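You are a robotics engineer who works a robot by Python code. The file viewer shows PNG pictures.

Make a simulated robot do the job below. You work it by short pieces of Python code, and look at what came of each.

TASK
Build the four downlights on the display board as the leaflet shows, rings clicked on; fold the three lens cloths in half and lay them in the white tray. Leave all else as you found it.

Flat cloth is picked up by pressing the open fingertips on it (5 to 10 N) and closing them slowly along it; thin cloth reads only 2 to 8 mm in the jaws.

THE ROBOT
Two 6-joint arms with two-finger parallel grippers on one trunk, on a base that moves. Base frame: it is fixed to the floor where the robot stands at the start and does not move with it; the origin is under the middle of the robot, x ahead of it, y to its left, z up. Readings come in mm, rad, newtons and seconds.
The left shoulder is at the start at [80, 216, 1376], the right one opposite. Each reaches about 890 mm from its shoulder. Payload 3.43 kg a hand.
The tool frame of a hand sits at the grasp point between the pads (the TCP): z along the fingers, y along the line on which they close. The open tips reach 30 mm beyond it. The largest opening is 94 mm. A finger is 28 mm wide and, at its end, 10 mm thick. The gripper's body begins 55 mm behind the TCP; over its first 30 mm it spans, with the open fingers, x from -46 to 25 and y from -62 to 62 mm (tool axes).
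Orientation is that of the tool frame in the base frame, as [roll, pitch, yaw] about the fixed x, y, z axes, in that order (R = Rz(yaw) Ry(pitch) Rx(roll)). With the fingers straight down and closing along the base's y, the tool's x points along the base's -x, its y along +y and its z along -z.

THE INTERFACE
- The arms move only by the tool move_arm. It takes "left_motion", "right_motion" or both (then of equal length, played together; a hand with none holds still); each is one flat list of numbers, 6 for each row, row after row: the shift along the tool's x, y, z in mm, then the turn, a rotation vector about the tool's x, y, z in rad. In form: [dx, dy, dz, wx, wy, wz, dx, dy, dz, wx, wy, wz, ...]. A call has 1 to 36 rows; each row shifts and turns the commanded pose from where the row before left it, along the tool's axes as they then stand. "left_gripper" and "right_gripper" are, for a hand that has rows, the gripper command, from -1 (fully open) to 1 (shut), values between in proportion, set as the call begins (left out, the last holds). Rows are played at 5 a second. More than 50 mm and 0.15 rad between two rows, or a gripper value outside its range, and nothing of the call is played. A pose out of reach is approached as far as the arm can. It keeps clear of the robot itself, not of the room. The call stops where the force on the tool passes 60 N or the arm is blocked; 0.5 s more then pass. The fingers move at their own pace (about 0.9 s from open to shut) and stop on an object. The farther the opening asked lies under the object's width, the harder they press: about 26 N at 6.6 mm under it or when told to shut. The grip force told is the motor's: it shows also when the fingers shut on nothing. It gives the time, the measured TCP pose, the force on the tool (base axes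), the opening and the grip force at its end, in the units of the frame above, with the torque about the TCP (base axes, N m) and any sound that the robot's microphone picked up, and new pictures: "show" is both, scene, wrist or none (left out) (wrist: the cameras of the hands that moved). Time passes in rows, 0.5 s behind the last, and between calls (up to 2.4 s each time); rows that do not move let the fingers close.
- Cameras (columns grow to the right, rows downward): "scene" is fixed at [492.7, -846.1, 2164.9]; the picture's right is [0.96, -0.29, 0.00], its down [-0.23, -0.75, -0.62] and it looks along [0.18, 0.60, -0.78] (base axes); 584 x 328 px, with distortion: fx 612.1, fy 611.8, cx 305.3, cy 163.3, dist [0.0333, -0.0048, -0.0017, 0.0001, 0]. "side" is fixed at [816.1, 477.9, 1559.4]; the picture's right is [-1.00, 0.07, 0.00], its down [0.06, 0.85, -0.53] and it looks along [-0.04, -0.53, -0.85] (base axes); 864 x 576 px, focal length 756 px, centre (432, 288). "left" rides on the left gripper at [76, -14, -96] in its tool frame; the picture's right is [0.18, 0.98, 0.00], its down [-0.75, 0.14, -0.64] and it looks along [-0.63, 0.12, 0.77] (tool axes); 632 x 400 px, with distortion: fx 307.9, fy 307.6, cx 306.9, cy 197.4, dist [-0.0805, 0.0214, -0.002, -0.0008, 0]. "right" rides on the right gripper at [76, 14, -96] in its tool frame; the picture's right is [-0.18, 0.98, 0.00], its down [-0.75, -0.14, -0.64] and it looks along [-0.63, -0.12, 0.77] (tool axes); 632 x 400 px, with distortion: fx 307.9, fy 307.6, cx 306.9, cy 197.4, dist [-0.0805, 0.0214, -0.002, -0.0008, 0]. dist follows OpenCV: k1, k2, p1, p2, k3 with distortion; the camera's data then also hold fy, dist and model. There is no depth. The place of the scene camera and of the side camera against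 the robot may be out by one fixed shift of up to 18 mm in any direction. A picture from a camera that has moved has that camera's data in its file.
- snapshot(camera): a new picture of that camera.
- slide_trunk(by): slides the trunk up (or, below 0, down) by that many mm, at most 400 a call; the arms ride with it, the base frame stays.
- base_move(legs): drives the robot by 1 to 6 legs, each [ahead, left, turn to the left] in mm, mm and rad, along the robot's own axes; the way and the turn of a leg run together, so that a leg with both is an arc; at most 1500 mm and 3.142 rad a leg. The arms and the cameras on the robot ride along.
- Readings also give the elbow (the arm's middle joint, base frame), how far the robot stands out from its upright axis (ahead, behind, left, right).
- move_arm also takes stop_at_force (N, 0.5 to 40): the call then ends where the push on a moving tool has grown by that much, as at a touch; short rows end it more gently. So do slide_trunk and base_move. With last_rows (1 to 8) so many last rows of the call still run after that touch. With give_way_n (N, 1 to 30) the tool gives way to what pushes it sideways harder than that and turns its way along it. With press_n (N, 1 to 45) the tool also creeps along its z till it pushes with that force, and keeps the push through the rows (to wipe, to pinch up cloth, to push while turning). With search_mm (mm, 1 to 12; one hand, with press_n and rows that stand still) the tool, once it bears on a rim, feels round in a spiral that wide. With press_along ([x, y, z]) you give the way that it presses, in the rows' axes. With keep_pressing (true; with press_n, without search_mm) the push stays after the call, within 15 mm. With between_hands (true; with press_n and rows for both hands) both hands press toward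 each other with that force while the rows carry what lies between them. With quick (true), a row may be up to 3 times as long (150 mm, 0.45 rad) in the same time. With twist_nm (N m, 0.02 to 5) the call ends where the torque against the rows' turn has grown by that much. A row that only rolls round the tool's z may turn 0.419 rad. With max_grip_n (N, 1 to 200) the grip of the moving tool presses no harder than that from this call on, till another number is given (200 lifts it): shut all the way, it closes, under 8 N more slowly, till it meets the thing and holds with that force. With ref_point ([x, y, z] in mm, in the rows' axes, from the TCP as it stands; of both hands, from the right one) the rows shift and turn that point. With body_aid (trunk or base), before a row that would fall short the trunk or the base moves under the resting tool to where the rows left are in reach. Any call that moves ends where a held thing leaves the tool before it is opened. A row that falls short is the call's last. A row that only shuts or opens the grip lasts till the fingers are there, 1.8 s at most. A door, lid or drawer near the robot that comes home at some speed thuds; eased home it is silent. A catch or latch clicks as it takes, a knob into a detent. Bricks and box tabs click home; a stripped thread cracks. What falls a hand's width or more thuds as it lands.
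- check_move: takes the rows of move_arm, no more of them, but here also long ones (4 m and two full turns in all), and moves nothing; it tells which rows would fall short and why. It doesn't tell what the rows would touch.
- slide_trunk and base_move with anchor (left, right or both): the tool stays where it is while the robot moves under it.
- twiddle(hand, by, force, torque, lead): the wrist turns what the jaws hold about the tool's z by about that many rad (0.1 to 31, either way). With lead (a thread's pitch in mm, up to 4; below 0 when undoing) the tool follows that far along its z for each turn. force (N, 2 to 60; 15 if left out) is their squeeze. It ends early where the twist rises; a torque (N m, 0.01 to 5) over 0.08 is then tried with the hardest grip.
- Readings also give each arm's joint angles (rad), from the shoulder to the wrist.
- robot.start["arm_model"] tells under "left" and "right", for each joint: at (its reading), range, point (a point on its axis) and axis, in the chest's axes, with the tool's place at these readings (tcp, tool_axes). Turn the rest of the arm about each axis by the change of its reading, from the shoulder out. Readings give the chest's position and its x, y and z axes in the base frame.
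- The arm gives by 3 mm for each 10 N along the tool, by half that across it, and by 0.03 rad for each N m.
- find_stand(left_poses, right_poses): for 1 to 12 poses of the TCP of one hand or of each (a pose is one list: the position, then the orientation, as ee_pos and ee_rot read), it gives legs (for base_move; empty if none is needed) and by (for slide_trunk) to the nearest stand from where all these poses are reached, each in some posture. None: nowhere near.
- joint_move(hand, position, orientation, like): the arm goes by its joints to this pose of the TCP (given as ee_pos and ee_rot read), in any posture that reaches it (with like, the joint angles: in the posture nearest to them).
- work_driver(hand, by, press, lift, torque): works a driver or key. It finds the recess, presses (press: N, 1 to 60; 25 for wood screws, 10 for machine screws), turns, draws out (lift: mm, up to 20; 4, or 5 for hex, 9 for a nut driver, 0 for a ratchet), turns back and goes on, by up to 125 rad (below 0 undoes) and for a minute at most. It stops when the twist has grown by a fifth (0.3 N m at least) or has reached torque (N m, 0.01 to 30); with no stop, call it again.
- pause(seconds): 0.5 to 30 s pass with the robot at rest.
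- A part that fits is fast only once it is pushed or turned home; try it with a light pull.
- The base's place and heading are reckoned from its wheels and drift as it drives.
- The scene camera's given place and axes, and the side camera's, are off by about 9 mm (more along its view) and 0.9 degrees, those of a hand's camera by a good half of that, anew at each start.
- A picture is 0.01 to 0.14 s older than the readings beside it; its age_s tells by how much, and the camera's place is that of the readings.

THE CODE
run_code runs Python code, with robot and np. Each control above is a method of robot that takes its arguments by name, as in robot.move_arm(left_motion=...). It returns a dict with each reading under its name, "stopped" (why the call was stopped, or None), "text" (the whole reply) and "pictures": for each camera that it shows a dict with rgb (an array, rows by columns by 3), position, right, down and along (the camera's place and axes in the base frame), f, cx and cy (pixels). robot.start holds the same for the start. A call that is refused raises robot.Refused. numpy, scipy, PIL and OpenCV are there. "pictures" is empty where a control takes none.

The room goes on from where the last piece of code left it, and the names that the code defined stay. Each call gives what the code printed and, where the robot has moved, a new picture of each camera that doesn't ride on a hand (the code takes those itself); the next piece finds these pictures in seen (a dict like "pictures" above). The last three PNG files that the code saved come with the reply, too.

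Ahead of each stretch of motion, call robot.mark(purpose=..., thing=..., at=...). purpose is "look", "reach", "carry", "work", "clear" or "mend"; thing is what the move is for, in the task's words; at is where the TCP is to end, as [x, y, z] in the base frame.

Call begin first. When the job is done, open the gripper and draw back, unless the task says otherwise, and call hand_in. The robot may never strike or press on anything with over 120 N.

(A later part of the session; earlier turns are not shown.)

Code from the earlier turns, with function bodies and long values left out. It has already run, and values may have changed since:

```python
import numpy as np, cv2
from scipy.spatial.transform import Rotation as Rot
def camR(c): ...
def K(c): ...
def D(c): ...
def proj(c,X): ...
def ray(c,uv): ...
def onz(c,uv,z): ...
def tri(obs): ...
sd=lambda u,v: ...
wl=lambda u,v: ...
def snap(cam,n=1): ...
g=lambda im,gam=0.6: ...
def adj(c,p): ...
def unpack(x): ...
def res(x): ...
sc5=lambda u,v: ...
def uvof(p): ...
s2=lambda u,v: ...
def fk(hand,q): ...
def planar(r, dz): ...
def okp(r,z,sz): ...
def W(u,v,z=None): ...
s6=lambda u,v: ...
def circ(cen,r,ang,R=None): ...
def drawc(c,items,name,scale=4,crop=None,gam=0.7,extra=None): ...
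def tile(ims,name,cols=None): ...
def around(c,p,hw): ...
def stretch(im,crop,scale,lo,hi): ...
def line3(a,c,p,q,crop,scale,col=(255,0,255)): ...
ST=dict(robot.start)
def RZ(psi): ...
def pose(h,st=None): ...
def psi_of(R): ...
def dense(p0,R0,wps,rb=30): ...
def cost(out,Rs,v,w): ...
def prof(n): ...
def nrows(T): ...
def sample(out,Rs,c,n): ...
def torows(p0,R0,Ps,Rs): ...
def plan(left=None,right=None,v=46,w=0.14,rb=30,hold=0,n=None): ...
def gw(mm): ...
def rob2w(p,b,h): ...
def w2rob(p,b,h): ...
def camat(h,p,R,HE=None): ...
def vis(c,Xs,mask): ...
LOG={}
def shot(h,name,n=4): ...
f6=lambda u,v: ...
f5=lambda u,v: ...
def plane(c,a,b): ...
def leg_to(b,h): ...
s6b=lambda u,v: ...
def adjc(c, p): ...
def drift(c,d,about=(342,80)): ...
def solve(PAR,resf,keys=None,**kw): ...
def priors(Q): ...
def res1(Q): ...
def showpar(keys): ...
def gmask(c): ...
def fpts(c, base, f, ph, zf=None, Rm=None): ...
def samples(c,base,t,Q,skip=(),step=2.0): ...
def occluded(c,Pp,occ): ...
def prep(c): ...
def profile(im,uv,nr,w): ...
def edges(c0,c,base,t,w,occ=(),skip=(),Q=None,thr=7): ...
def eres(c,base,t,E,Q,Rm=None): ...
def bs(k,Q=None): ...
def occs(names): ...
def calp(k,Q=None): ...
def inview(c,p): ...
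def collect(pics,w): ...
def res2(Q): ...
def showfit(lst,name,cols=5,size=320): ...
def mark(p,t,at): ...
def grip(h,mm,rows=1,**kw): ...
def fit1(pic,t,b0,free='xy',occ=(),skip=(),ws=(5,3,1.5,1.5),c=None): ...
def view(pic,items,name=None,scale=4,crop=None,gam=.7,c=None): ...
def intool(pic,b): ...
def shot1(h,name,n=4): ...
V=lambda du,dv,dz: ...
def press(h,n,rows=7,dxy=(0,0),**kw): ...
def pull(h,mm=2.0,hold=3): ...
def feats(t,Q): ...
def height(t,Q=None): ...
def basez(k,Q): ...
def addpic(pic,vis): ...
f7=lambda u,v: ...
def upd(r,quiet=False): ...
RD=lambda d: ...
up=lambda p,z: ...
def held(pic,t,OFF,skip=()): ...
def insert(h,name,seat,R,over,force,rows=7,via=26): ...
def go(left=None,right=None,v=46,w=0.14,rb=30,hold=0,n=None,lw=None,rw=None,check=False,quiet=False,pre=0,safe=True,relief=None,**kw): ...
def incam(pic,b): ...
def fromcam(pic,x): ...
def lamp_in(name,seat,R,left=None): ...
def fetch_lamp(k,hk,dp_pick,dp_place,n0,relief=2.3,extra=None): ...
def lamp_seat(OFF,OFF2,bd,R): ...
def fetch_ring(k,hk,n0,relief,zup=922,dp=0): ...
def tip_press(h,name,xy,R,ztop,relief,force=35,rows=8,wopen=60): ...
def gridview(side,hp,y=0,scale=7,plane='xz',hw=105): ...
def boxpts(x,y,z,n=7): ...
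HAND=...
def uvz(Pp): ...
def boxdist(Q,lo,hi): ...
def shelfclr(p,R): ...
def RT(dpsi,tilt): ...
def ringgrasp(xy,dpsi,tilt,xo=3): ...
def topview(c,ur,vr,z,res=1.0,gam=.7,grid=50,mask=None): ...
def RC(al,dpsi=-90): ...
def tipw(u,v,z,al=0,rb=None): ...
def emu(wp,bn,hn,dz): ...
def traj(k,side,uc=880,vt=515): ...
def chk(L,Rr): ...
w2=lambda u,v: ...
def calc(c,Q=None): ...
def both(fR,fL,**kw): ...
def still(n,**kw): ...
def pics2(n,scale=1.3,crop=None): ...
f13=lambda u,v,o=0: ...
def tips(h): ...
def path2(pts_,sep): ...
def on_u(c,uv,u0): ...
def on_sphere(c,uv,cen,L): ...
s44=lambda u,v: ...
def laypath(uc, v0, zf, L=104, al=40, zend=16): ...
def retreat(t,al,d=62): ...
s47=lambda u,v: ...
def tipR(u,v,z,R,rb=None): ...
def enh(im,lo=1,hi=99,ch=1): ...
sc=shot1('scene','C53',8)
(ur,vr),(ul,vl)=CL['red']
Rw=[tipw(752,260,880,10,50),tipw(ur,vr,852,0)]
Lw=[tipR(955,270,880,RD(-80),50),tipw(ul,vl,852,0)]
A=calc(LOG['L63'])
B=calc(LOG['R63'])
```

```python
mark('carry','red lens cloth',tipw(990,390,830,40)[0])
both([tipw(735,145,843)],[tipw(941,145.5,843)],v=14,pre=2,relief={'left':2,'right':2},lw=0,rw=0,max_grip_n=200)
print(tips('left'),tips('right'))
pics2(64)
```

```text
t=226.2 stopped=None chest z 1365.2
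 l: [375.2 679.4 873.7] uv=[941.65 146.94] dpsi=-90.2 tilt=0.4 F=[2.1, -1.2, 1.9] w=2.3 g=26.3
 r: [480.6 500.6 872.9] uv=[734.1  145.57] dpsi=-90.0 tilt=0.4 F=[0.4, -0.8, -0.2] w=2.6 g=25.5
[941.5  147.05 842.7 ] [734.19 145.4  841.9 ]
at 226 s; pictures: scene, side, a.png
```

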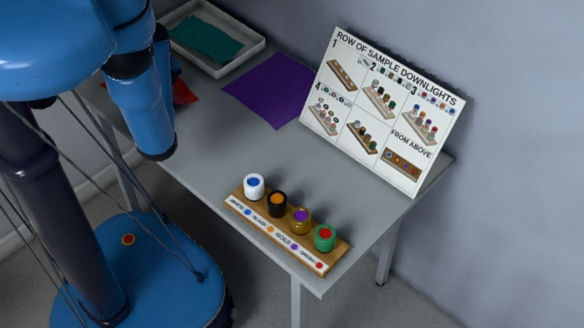

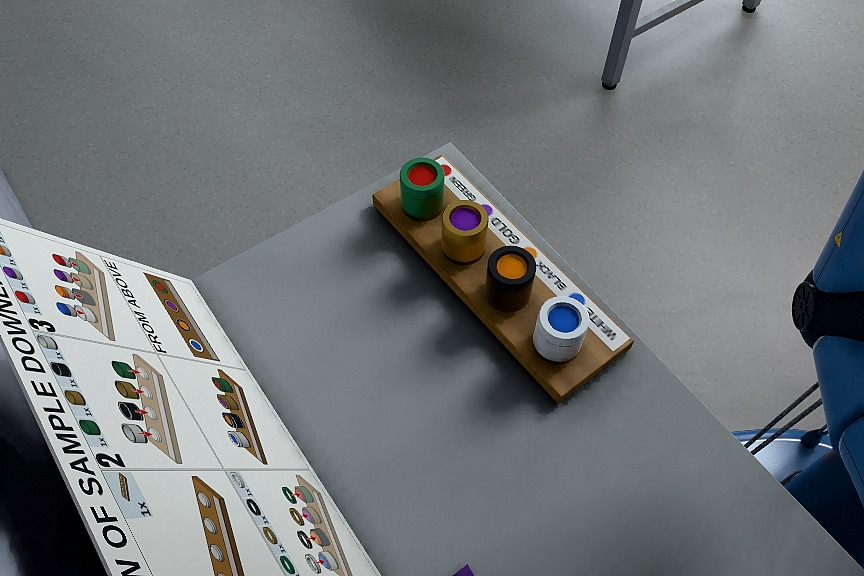

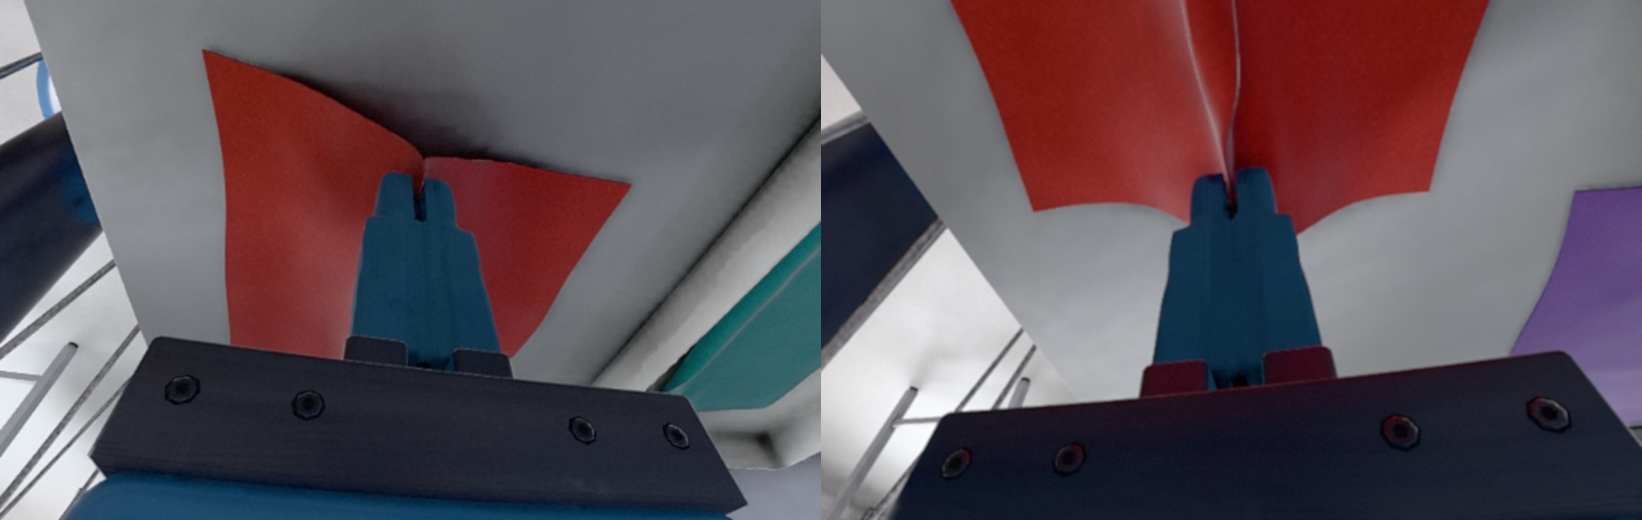

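```python
sep=tips('left')[0]-tips('right')[0]; uc0=(tips('left')[0]+tips('right')[0])/2
Rw,Lw=path2([(uc0,152,897,2,25),(uc0+6,205,942,12,50),(872,355,968,28,90),(888,503,955,40)],sep)
p0,R0=pose('left'); out,Rs=dense(p0,R0,Lw,30); Rs_=[r if isinstance(r,np.ndarray) else r.as_matrix() for r in Rs]
cl=min(boxdist(uvz(p+HAND@R.T),(1033,-600,931),(1300,74,1100)) for p,R in zip(out,Rs_)); print(sep,uc0,cl)
assert cl>25
both(Rw,Lw,v=30)
print(tips('left'),tips('right'))
pics2(65)
sc=shot1('scene','C65',6); drawc(sc,[],'c',7,(150,0,290,100))
```

```text
207.30094727462279 837.844733311585 36.68111463894872
{'left_motion': 16, 'right_motion': 16} left hand would fall short: row 3 (row 3: joint 5 at its end (1 is at the shoulder); short by 30.0 mm and 0.035 rad; another posture of the arm reaches the last pose; with body_aid the robot looks for a place from which the rows are in reach)
right hand would fall short: row 3 (row 3: joint 5 at its end (1 is at the shoulder); short by 20.0 mm and 0.017 rad; another posture of the arm reaches the last pose; with body_aid the robot looks for a place from which the rows are in reach)
Traceback (most recent call last):
  File "code102", line 7, in <module>
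    both(Rw,Lw,v=30)
    ~~~~^^^^^^^^^^^^
  File "code65", line 12, in both
    def both(fR,fL,**kw): return go(left=fL,right=fR,**kw)
                                 ~~^^^^^^^^^^^^^^^^^^^^^^^
  File "code34", line 14, in go
    raise RuntimeError('not in reach')
RuntimeError: not in reach
at 226 s; pictures: scene, side
```

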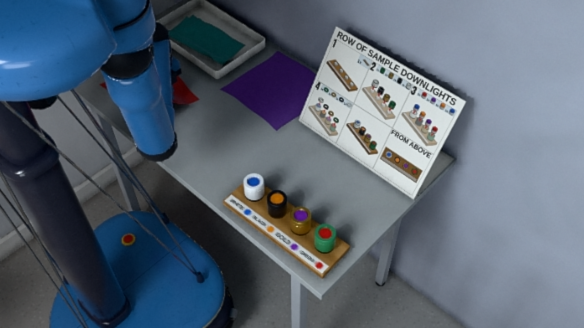

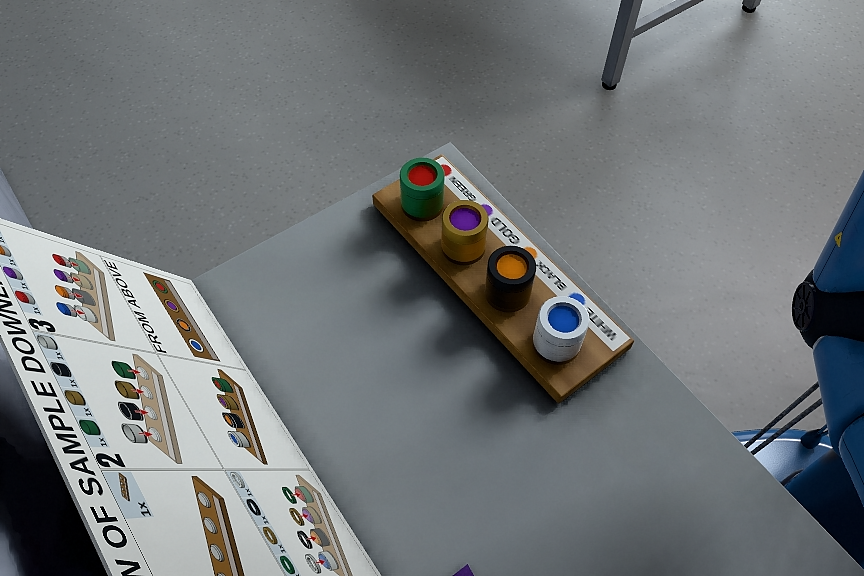

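```python
r=upd(robot.slide_trunk(by=38))
print(tips('left'),tips('right'))
Rw,Lw=path2([(uc0,156,903,3,20),(uc0+6,212,942,13,50),(872,355,968,28,90),(888,503,955,40)],sep)
both(Rw,Lw,v=30)
print(tips('left'),tips('right'))
pics2(65)
sc=shot1('scene','C65',6); drawc(sc,[],'c',7,(150,0,290,100))
```

```text
t=227.3 stopped=None chest z 1403.1
 l: [375.1 679.6 911.3] uv=[941.87 146.96] dpsi=-90.2 tilt=0.4 F=[0.3, 0.1, 0.6] w=2.3 g=26.2
 r: [480.7 500.4 909.7] uv=[733.88 145.55] dpsi=-90.0 tilt=0.4 F=[0.1, -0.7, -0.8] w=2.6 g=25.4
[941.66 147.01 880.3 ] [733.94 145.35 878.7 ]
t=230.6 stopped=None chest z 1403.1
 l: [637.6 895.2 979.8] uv=[992.08 482.92] dpsi=-90.0 tilt=39.9 F=[-1.2, 0.7, 0.4] w=2.3 g=26.3
 r: [745.  717.  981.3] uv=[784.02 483.57] dpsi=-90.0 tilt=39.9 F=[-0.6, 1.3, 1.8] w=2.6 g=25.8
[992.12 502.81 956.02] [784.06 503.46 957.52]
at 232 s; pictures: scene, side, a.png, c.png
```

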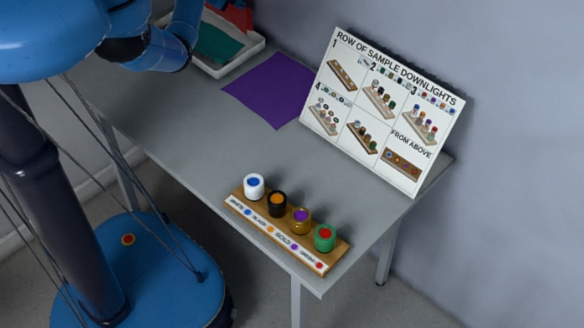

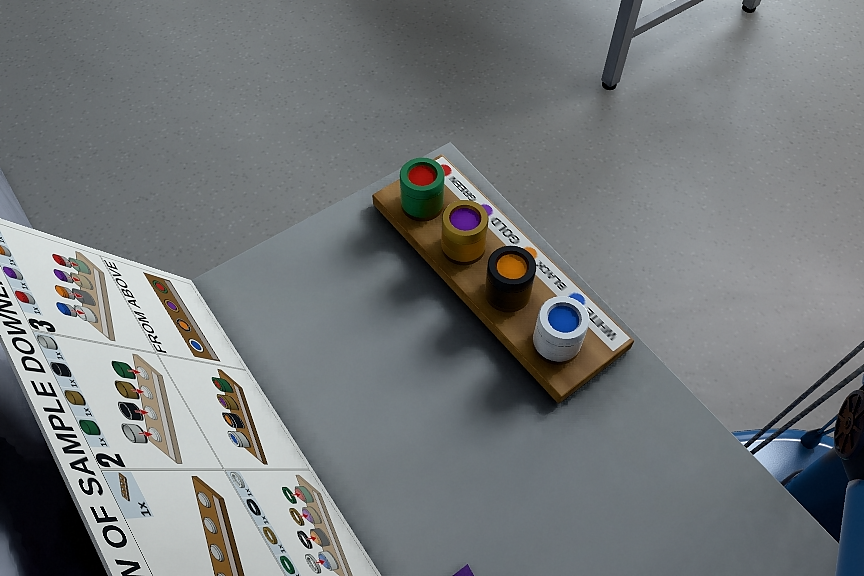

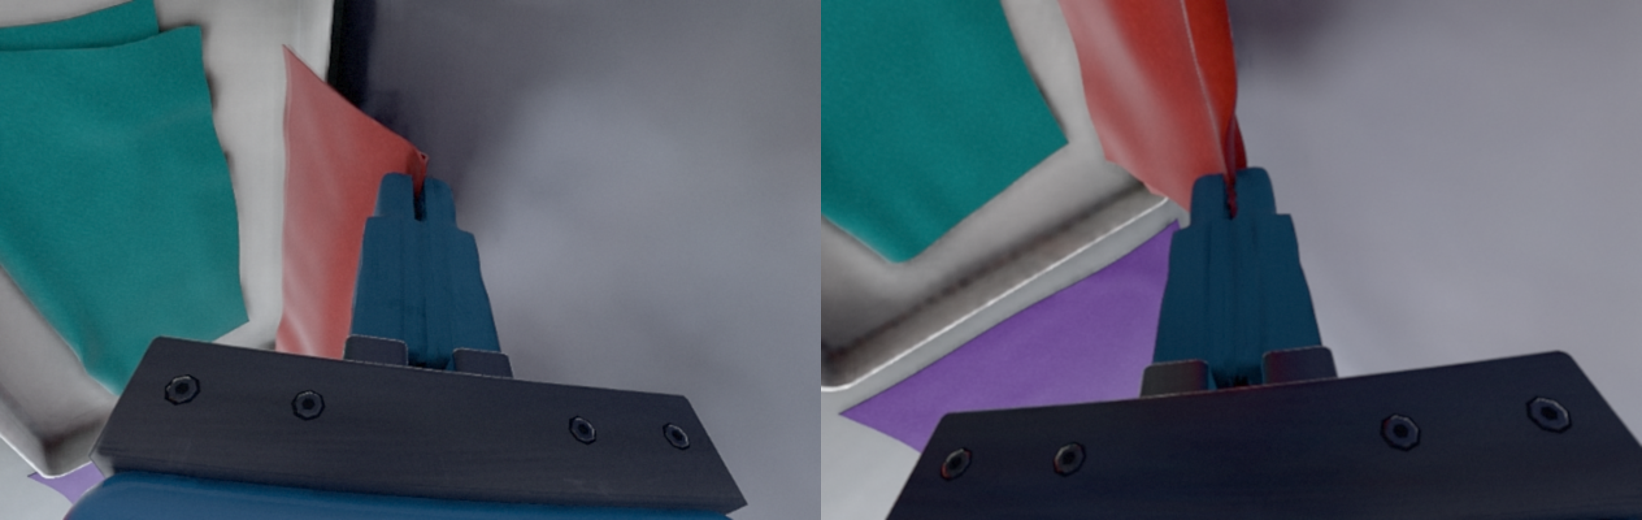

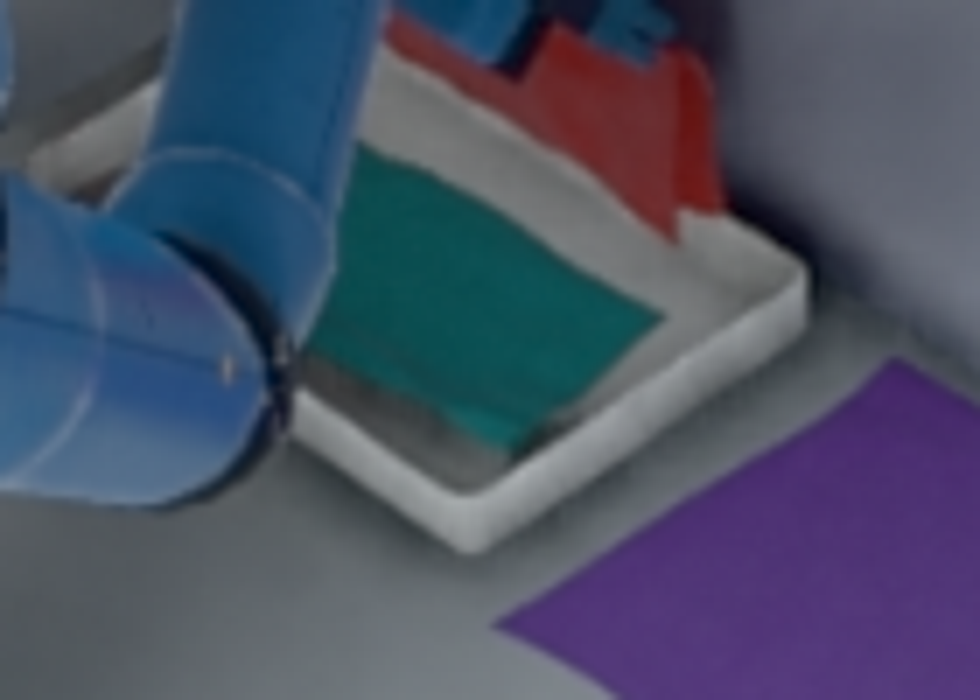

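```python
A=calc(LOG['L65']); B=calc(LOG['R65']); C=calc(LOG['C65'])
fs=lambda x,y:((x+.5)/7-.5+150,(y+.5)/7-.5)
X,e=tri([(B,f13(1106,158,821)),(C,fs(678,245))]); print('right near',uvof(X),X[2],e)
X,e=tri([(B,f13(1068,143,821)),(C,fs(665,317)),(A,f13(248,320))]); print('teal right',uvof(X),X[2],e)
for z in(840,845,850,855):
    print(z,'L near',uvof(onz(A,f13(284,44),z)),'mid',uvof(onz(A,f13(284,200),z)),uvof(onz(A,f13(279,330),z)),'R near',uvof(onz(B,f13(1106,158,821),z)),uvof(onz(B,f13(1062,3,821),z)),'R far',uvof(onz(C,fs(726,212),z+8)))
tile([topview(A,(740,1070),(310,560),808,0.4)],'t')
```

```text
right near [774.63 502.14] 846.2865760079161 [np.float64(0.9203408017609156), np.float64(0.920340801760955)]
teal right [778.34 494.9 ] 805.4716539201318 [np.float64(2.7607262558316115), np.float64(1.7727357755854334), np.float64(1.087857238622295)]
840 L near [1017.75  508.77] mid [923.89 510.58] [794.58 506.7 ] R near [771.65 505.15] [848.69 512.  ] R far [773.92 531.41]
845 L near [1019.1   506.21] mid [927.58 507.97] [801.52 504.19] R near [773.68 503.48] [848.91 510.18] R far [769.32 527.36]
850 L near [1020.44  503.65] mid [931.28 505.36] [808.46 501.68] R near [775.71 501.82] [849.13 508.36] R far [764.72 523.3 ]
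855 L near [1021.79  501.09] mid [934.98 502.76] [815.39 499.17] R near [777.74 500.16] [849.34 506.53] R far [760.11 519.25]
at 232 s; pictures: t.png
```

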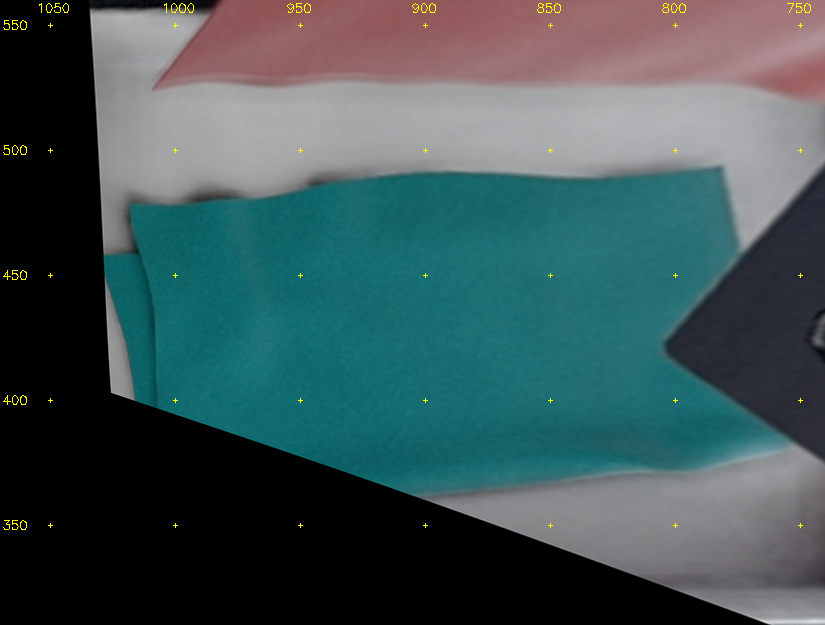

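```python
uc=886
pts_=[(uc,505,918,40,10),(uc,487,909,40,12),(uc,451,898,40,14),(uc,426.5,879.5,40,14),(uc,408,855,40,14),(uc,399,831,40)]
Rw,Lw=path2(pts_,sep)
mark('work','red lens cloth',Lw[-1][0])
both(Rw,Lw,v=15)
print(tips('left'),tips('right'))
pics2(66)
A=calc(LOG['L66']); B=calc(LOG['R66'])
tile([topview(A,(820,1070),(310,560),811,0.4),topview(B,(720,970),(310,560),811,0.4)],'t')
```

```text
t=235.1 stopped=None chest z 1403.2
 l: [550.2 839.5 854. ] uv=[989.16 379.32] dpsi=-89.7 tilt=40.1 F=[-1.2, -1.1, 0.2] w=2.3 g=26.0
 r: [656.  662.3 853.4] uv=[782.78 379.11] dpsi=-90.0 tilt=40.5 F=[0.0, 1.4, 2.0] w=2.6 g=25.3
[989.26 399.28 830.28] [782.78 399.24 829.82]
at 235 s; pictures: scene, side, a.png, t.png
```

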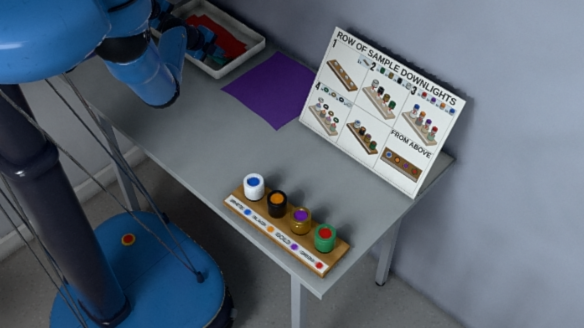

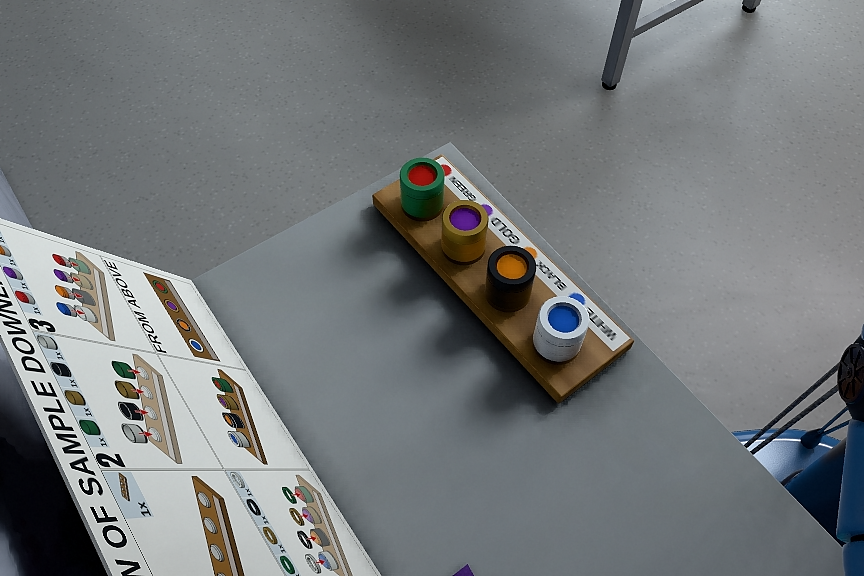

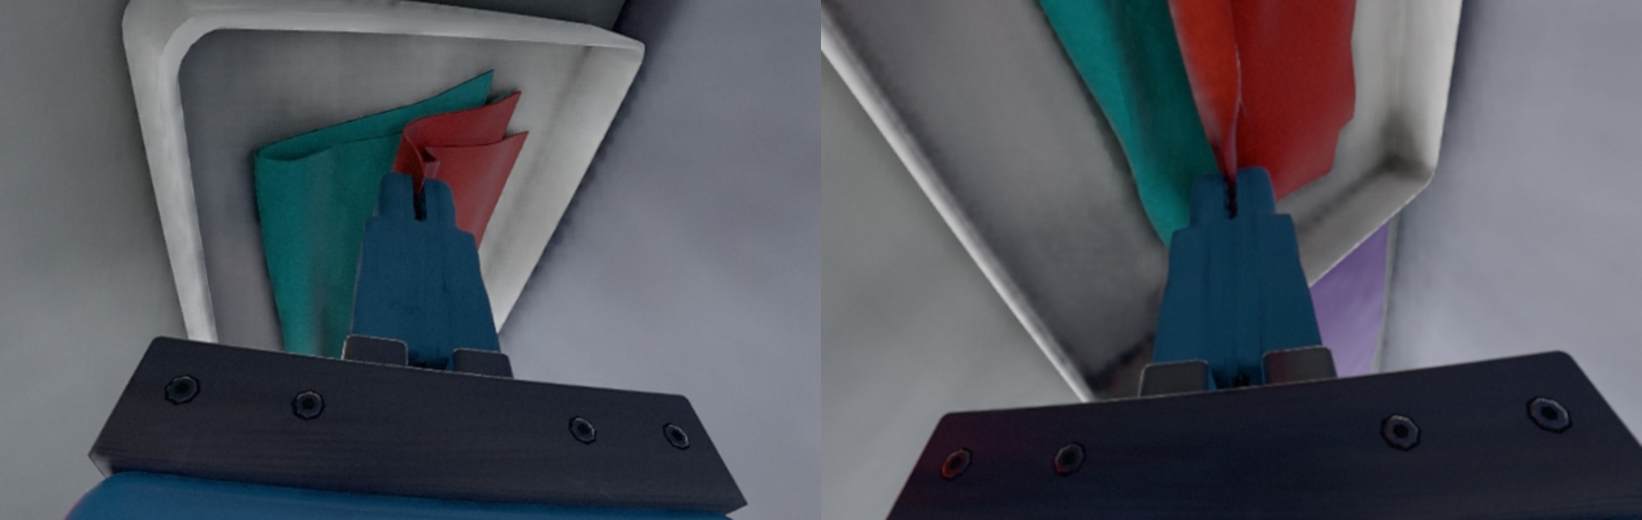

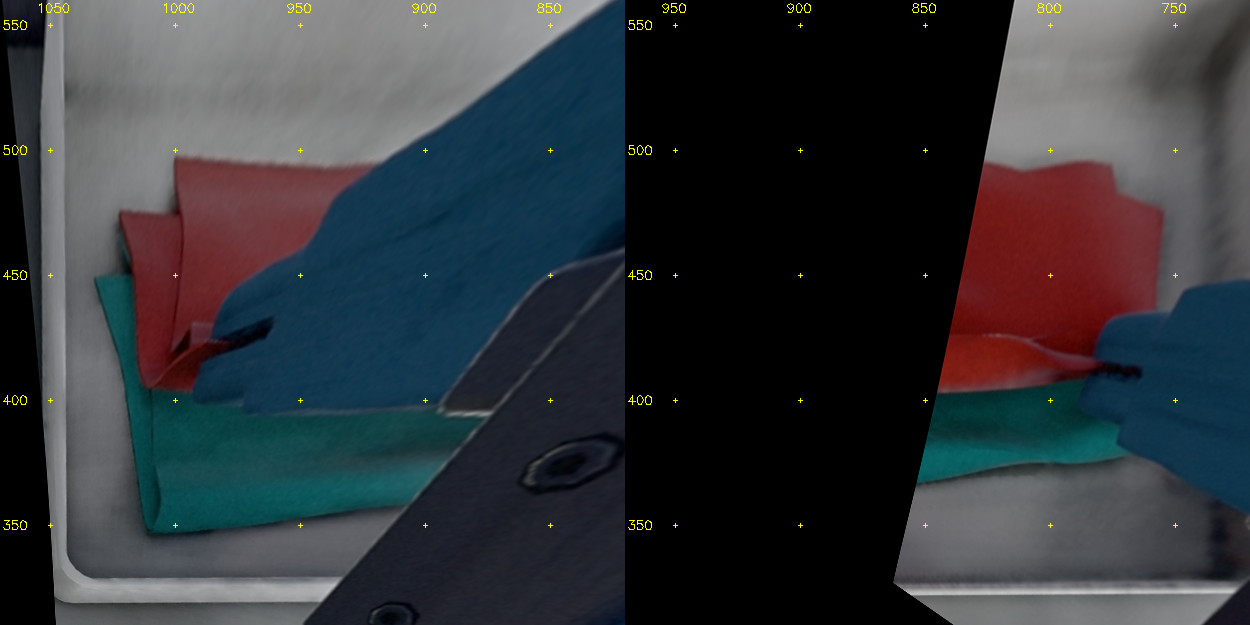

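```python
a=shot1('left','L67',10); b=shot1('right','R67',10); sc=shot1('scene','C67',10)
i1=drawc(a,[],None,5,(270,35,430,165)); i2=drawc(b,[],None,5,(270,20,430,160))
tile([i1,i2],'z')
drawc(sc,[],'c',10,(170,0,275,85))
```

```text
at 235 s; pictures: z.png, c.png
```

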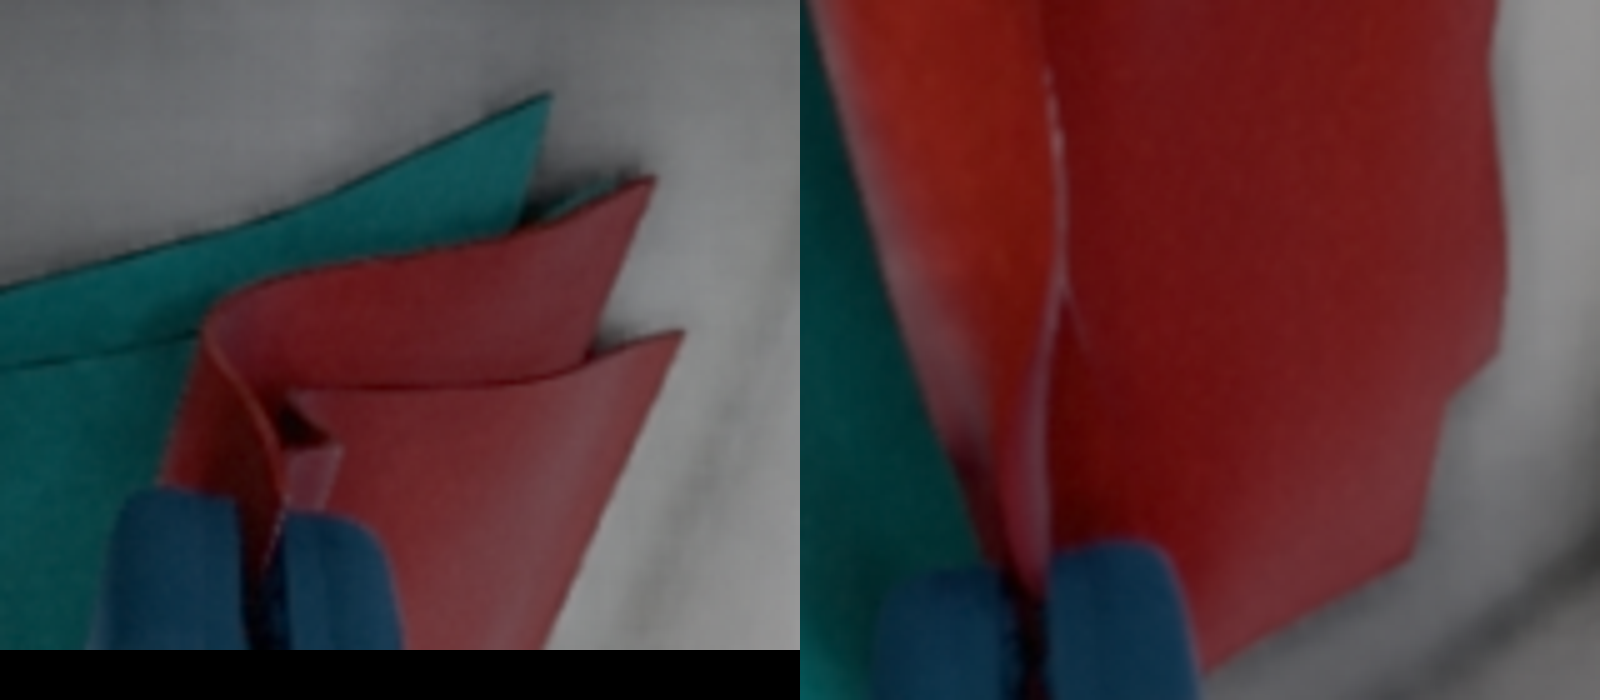

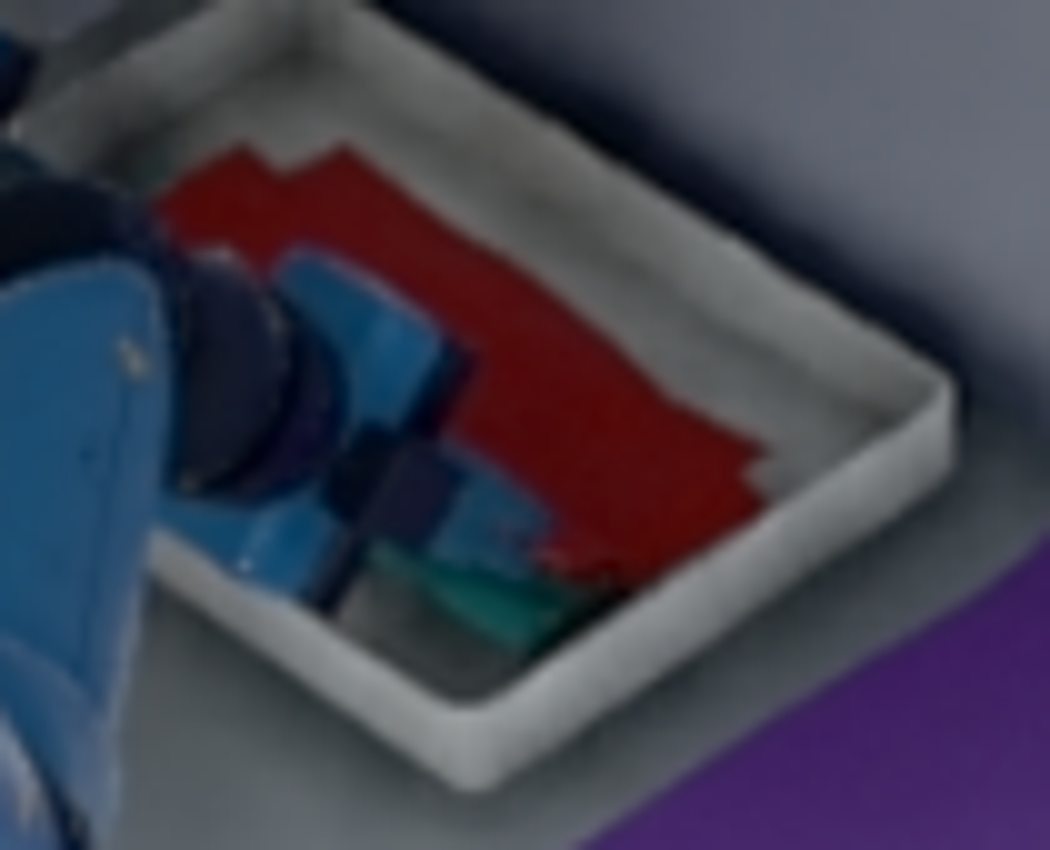

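```python
A=calc(LOG['L67']); B=calc(LOG['R67']); C=calc(LOG['C67'])
fa=lambda x,y:((x+.5)/5-.5+270,(y+.5)/5-.5+35); fb=lambda x,y:((x-800+.5)/5-.5+270,(y+.5)/5-.5+20); fs=lambda x,y:((x+.5)/10-.5+170,(y+.5)/10-.5)
Q={}
for nm,o in(('L lower',[(A,fa(657,175)),(C,fs(243,142))]),('L upper',[(A,fa(685,330)),(C,fs(346,141))]),('R lower',[(B,fb(1500,352)),(C,fs(772,450))]),('R upper',[(B,fb(1412,558)),(C,fs(772,503))])):
    X,e=tri(o); Q[nm]=X; print(nm,uvof(X),round(X[2],1),np.round(e,1),'| scene at 810',uvof(onz(C,o[1][1],810)))
print(np.linalg.norm(Q['L lower']-Q['L upper']),np.linalg.norm(Q['R lower']-Q['R upper']))
```

```text
L lower [1020.66  482.6 ] 806.5 [0.3 0.3] | scene at 810 [1016.58  479.66]
L upper [996.59 508.05] 805.3 [0.1 0.1] | scene at 810 [991.74 504.55]
R lower [773.38 498.11] 807.8 [0.6 0.6] | scene at 810 [770.91 495.77]
R upper [752.81 478.41] 809.1 [0.1 0.1] | scene at 810 [752.08 477.84]
35.056195186371895 28.506056558018535
at 235 s; pictures: none, as the robot has not moved
```

```python
uc=886
Rw,Lw=path2([(uc,428,872,40,25),(uc,468,908,40,25),(uc,499,931,40,8),(uc,511,922,40,6),(uc,519,918,40)],sep)
mark('mend','red lens cloth',Lw[-1][0])
both(Rw,Lw,v=17)
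print(tips('left'),tips('right'))
a=shot1('left','L68',6); b=shot1('right','R68',6); sc=shot1('scene','C68',8)
tile([drawc(a,[],None,1.3,None,.7),drawc(b,[],None,1.3,None,.7)],'a')
drawc(sc,[],'c',10,(170,0,275,85))
```

```text
t=238.0 stopped=None chest z 1403.1
 l: [652.5 901.5 942. ] uv=[989.83 498.94] dpsi=-90.2 tilt=40.0 F=[0.4, -1.6, 1.6] w=2.3 g=26.1
 r: [759.5 723.1 941.4] uv=[781.81 499.14] dpsi=-90.0 tilt=40.1 F=[-0.8, 0.6, -0.8] w=2.6 g=25.2
[989.77 518.88 918.26] [781.73 519.11 917.68]
at 238 s; pictures: scene, side, a.png, c.png
```

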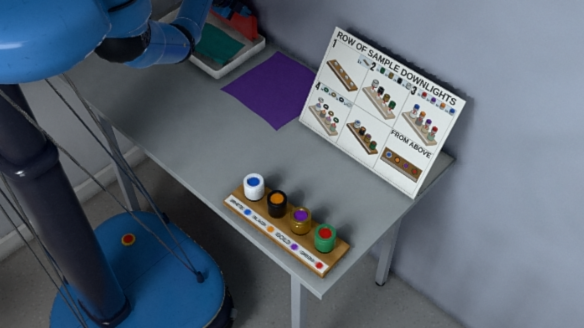

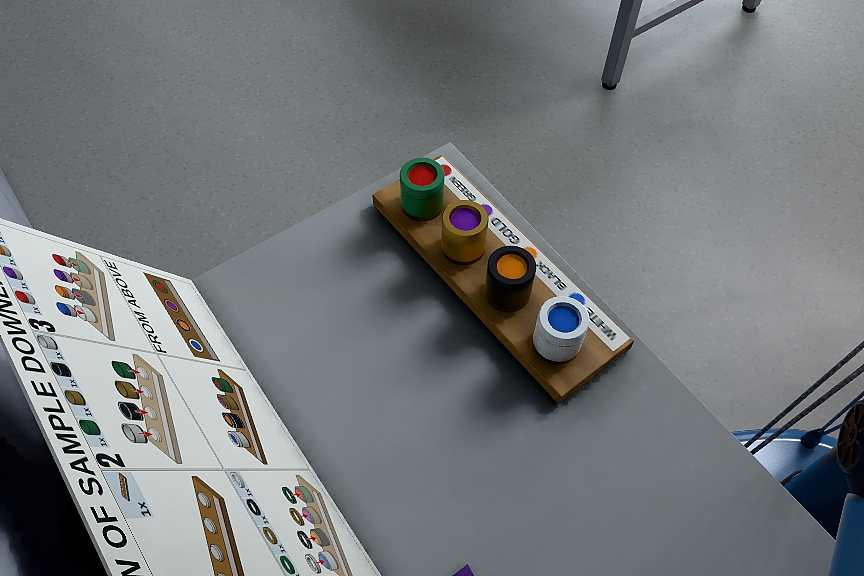

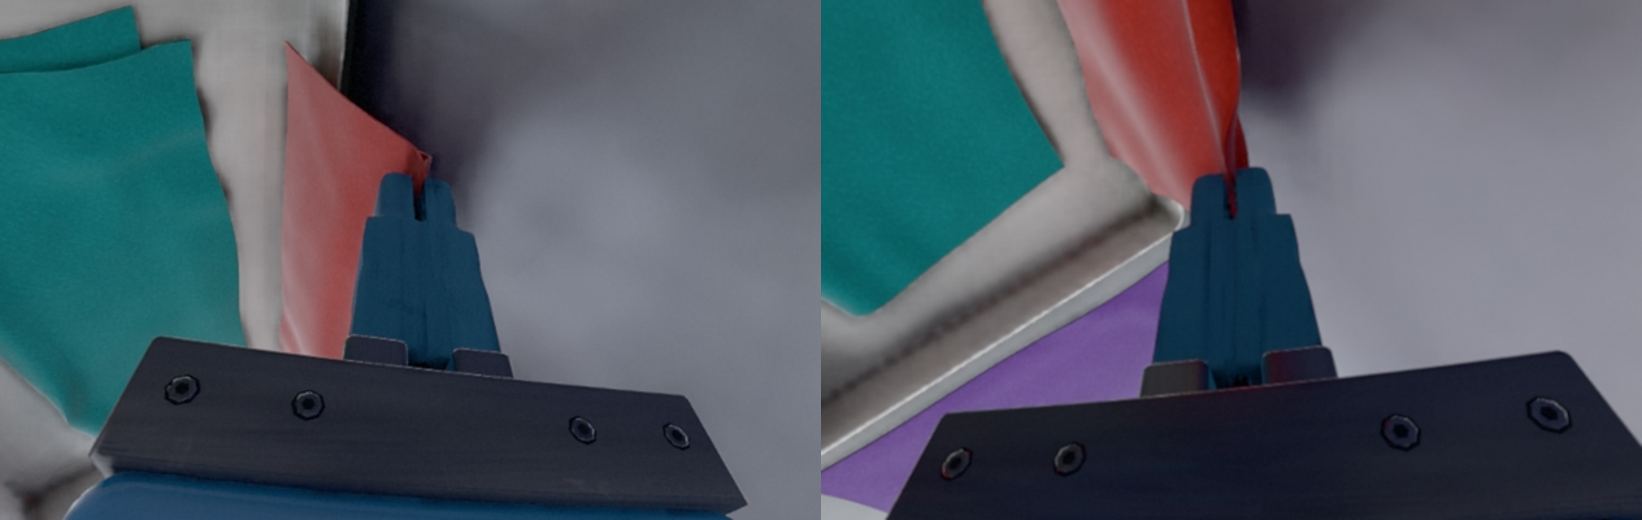

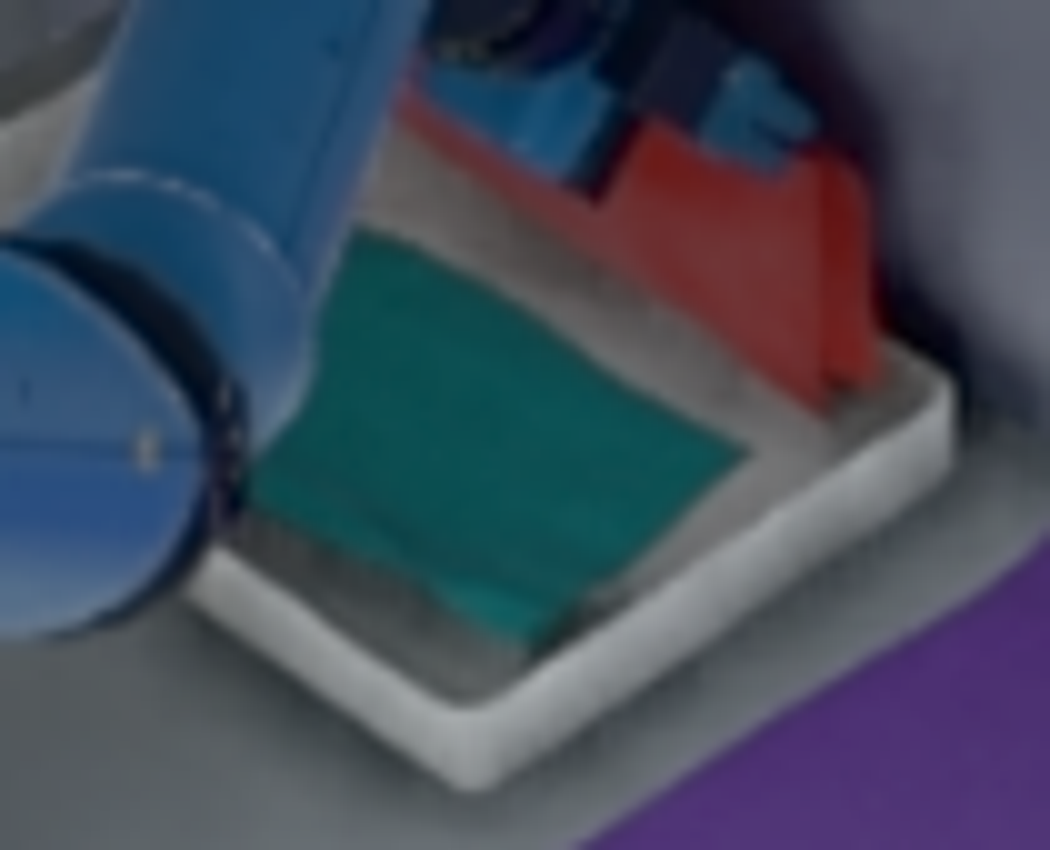

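```python
A=calc(LOG['L68']); B=calc(LOG['R68']); C=calc(LOG['C68'])
X,e=tri([(B,f13(1110,156,821)),(C,fs(822,416))]); print('right near',uvof(X),X[2],e)
for z in(806,812,818,824):
    print(z,'L near',uvof(onz(A,f13(287,40),z)),'mid',uvof(onz(A,f13(284,200),z)),'R far',uvof(onz(C,fs(882,385),z)))
print('teal',uvof(onz(A,f13(133,6),806)),uvof(onz(A,f13(191,41),807)),uvof(onz(B,f13(1064,166,821),807)))
tile([topview(A,(740,1070),(310,570),806,0.4),topview(B,(700,900),(310,570),806,0.4)],'t')
```

```text
right near [772.71 521.32] 808.5120177692735 [np.float64(1.100013372360838), np.float64(1.1000133723608891)]
806 L near [1017.41  524.82] mid [923.26 524.81] R far [771.74 546.61]
812 L near [1018.99  521.68] mid [927.74 521.67] R far [766.4  541.83]
818 L near [1020.58  518.55] mid [932.22 518.53] R far [761.06 537.06]
824 L near [1022.17  515.41] mid [936.69 515.4 ] R far [755.71 532.28]
teal [1029.89  459.27] [1017.35  479.12] [777.59 497.53]
at 238 s; pictures: t.png
```

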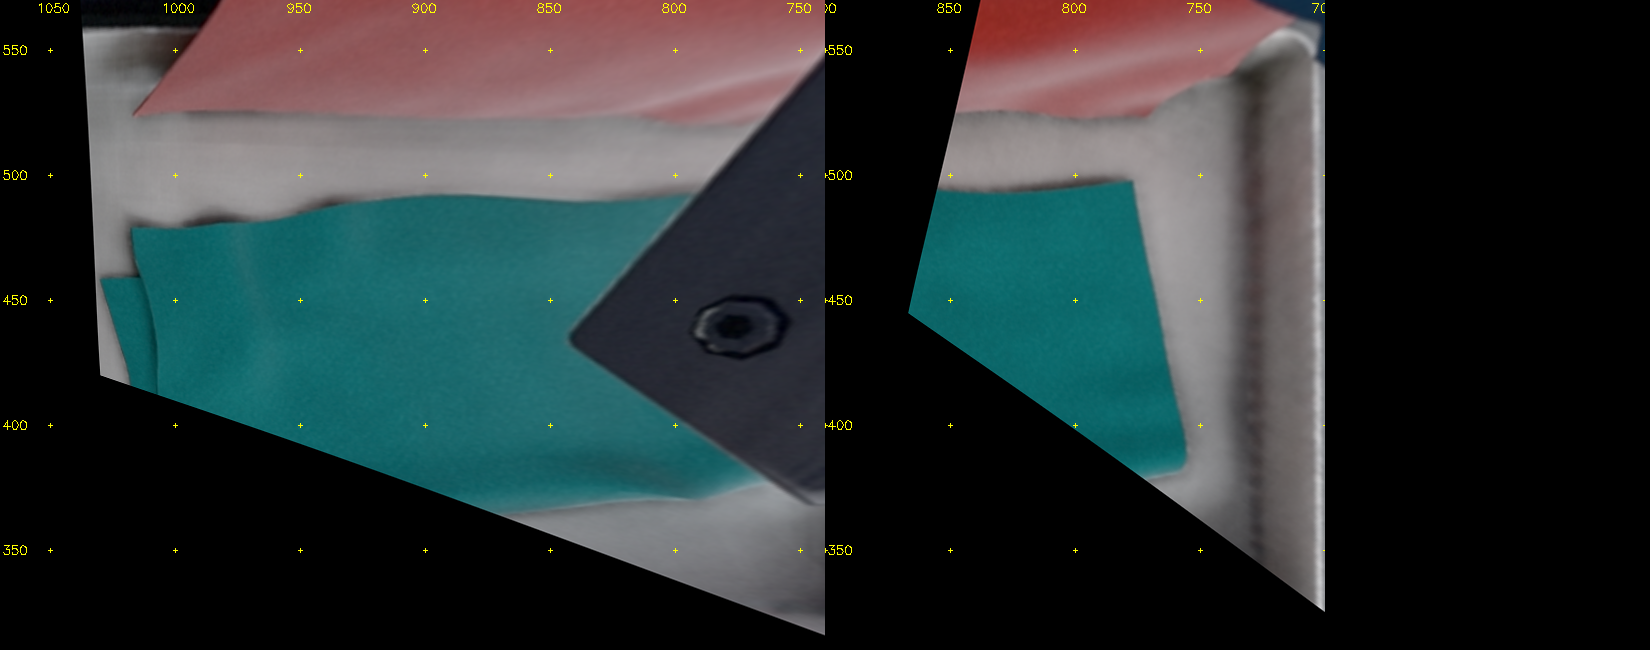

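```python
Rw,Lw=path2([(uc,527,915.5,40,2),(uc,513,910,40,8),(uc,500,899,40,10),(uc,483,882,40,10),(uc,459,859,40,10),(uc,431,831,40)],sep)
mark('mend','red lens cloth',Lw[-1][0])
both(Rw,Lw,v=10)
print(tips('left'),tips('right'))
a=shot1('left','L69',6); b=shot1('right','R69',6); sc=shot1('scene','C69',8)
tile([drawc(a,[],None,1.3,None,.7),drawc(b,[],None,1.3,None,.7)],'a')
drawc(sc,[],'c',10,(170,0,275,85))
A=calc(LOG['L69']); B=calc(LOG['R69']); C=calc(LOG['C69'])
tile([topview(A,(820,1070),(310,560),808,0.4),topview(B,(720,970),(310,560),808,0.4)],'t')
```

```text
t=241.9 stopped=None chest z 1403.1
 l: [577.1 856.5 854.4] uv=[989.94 411.13] dpsi=-89.7 tilt=39.9 F=[0.2, 0.6, 0.9] w=2.3 g=26.2
 r: [683.1 678.4 855.5] uv=[782.68 410.63] dpsi=-89.9 tilt=39.7 F=[-0.2, 1.4, 1.6] w=2.6 g=25.6
[989.99 431.02 830.62] [782.79 430.43 831.64]
at 242 s; pictures: scene, side, a.png, c.png, t.png
```

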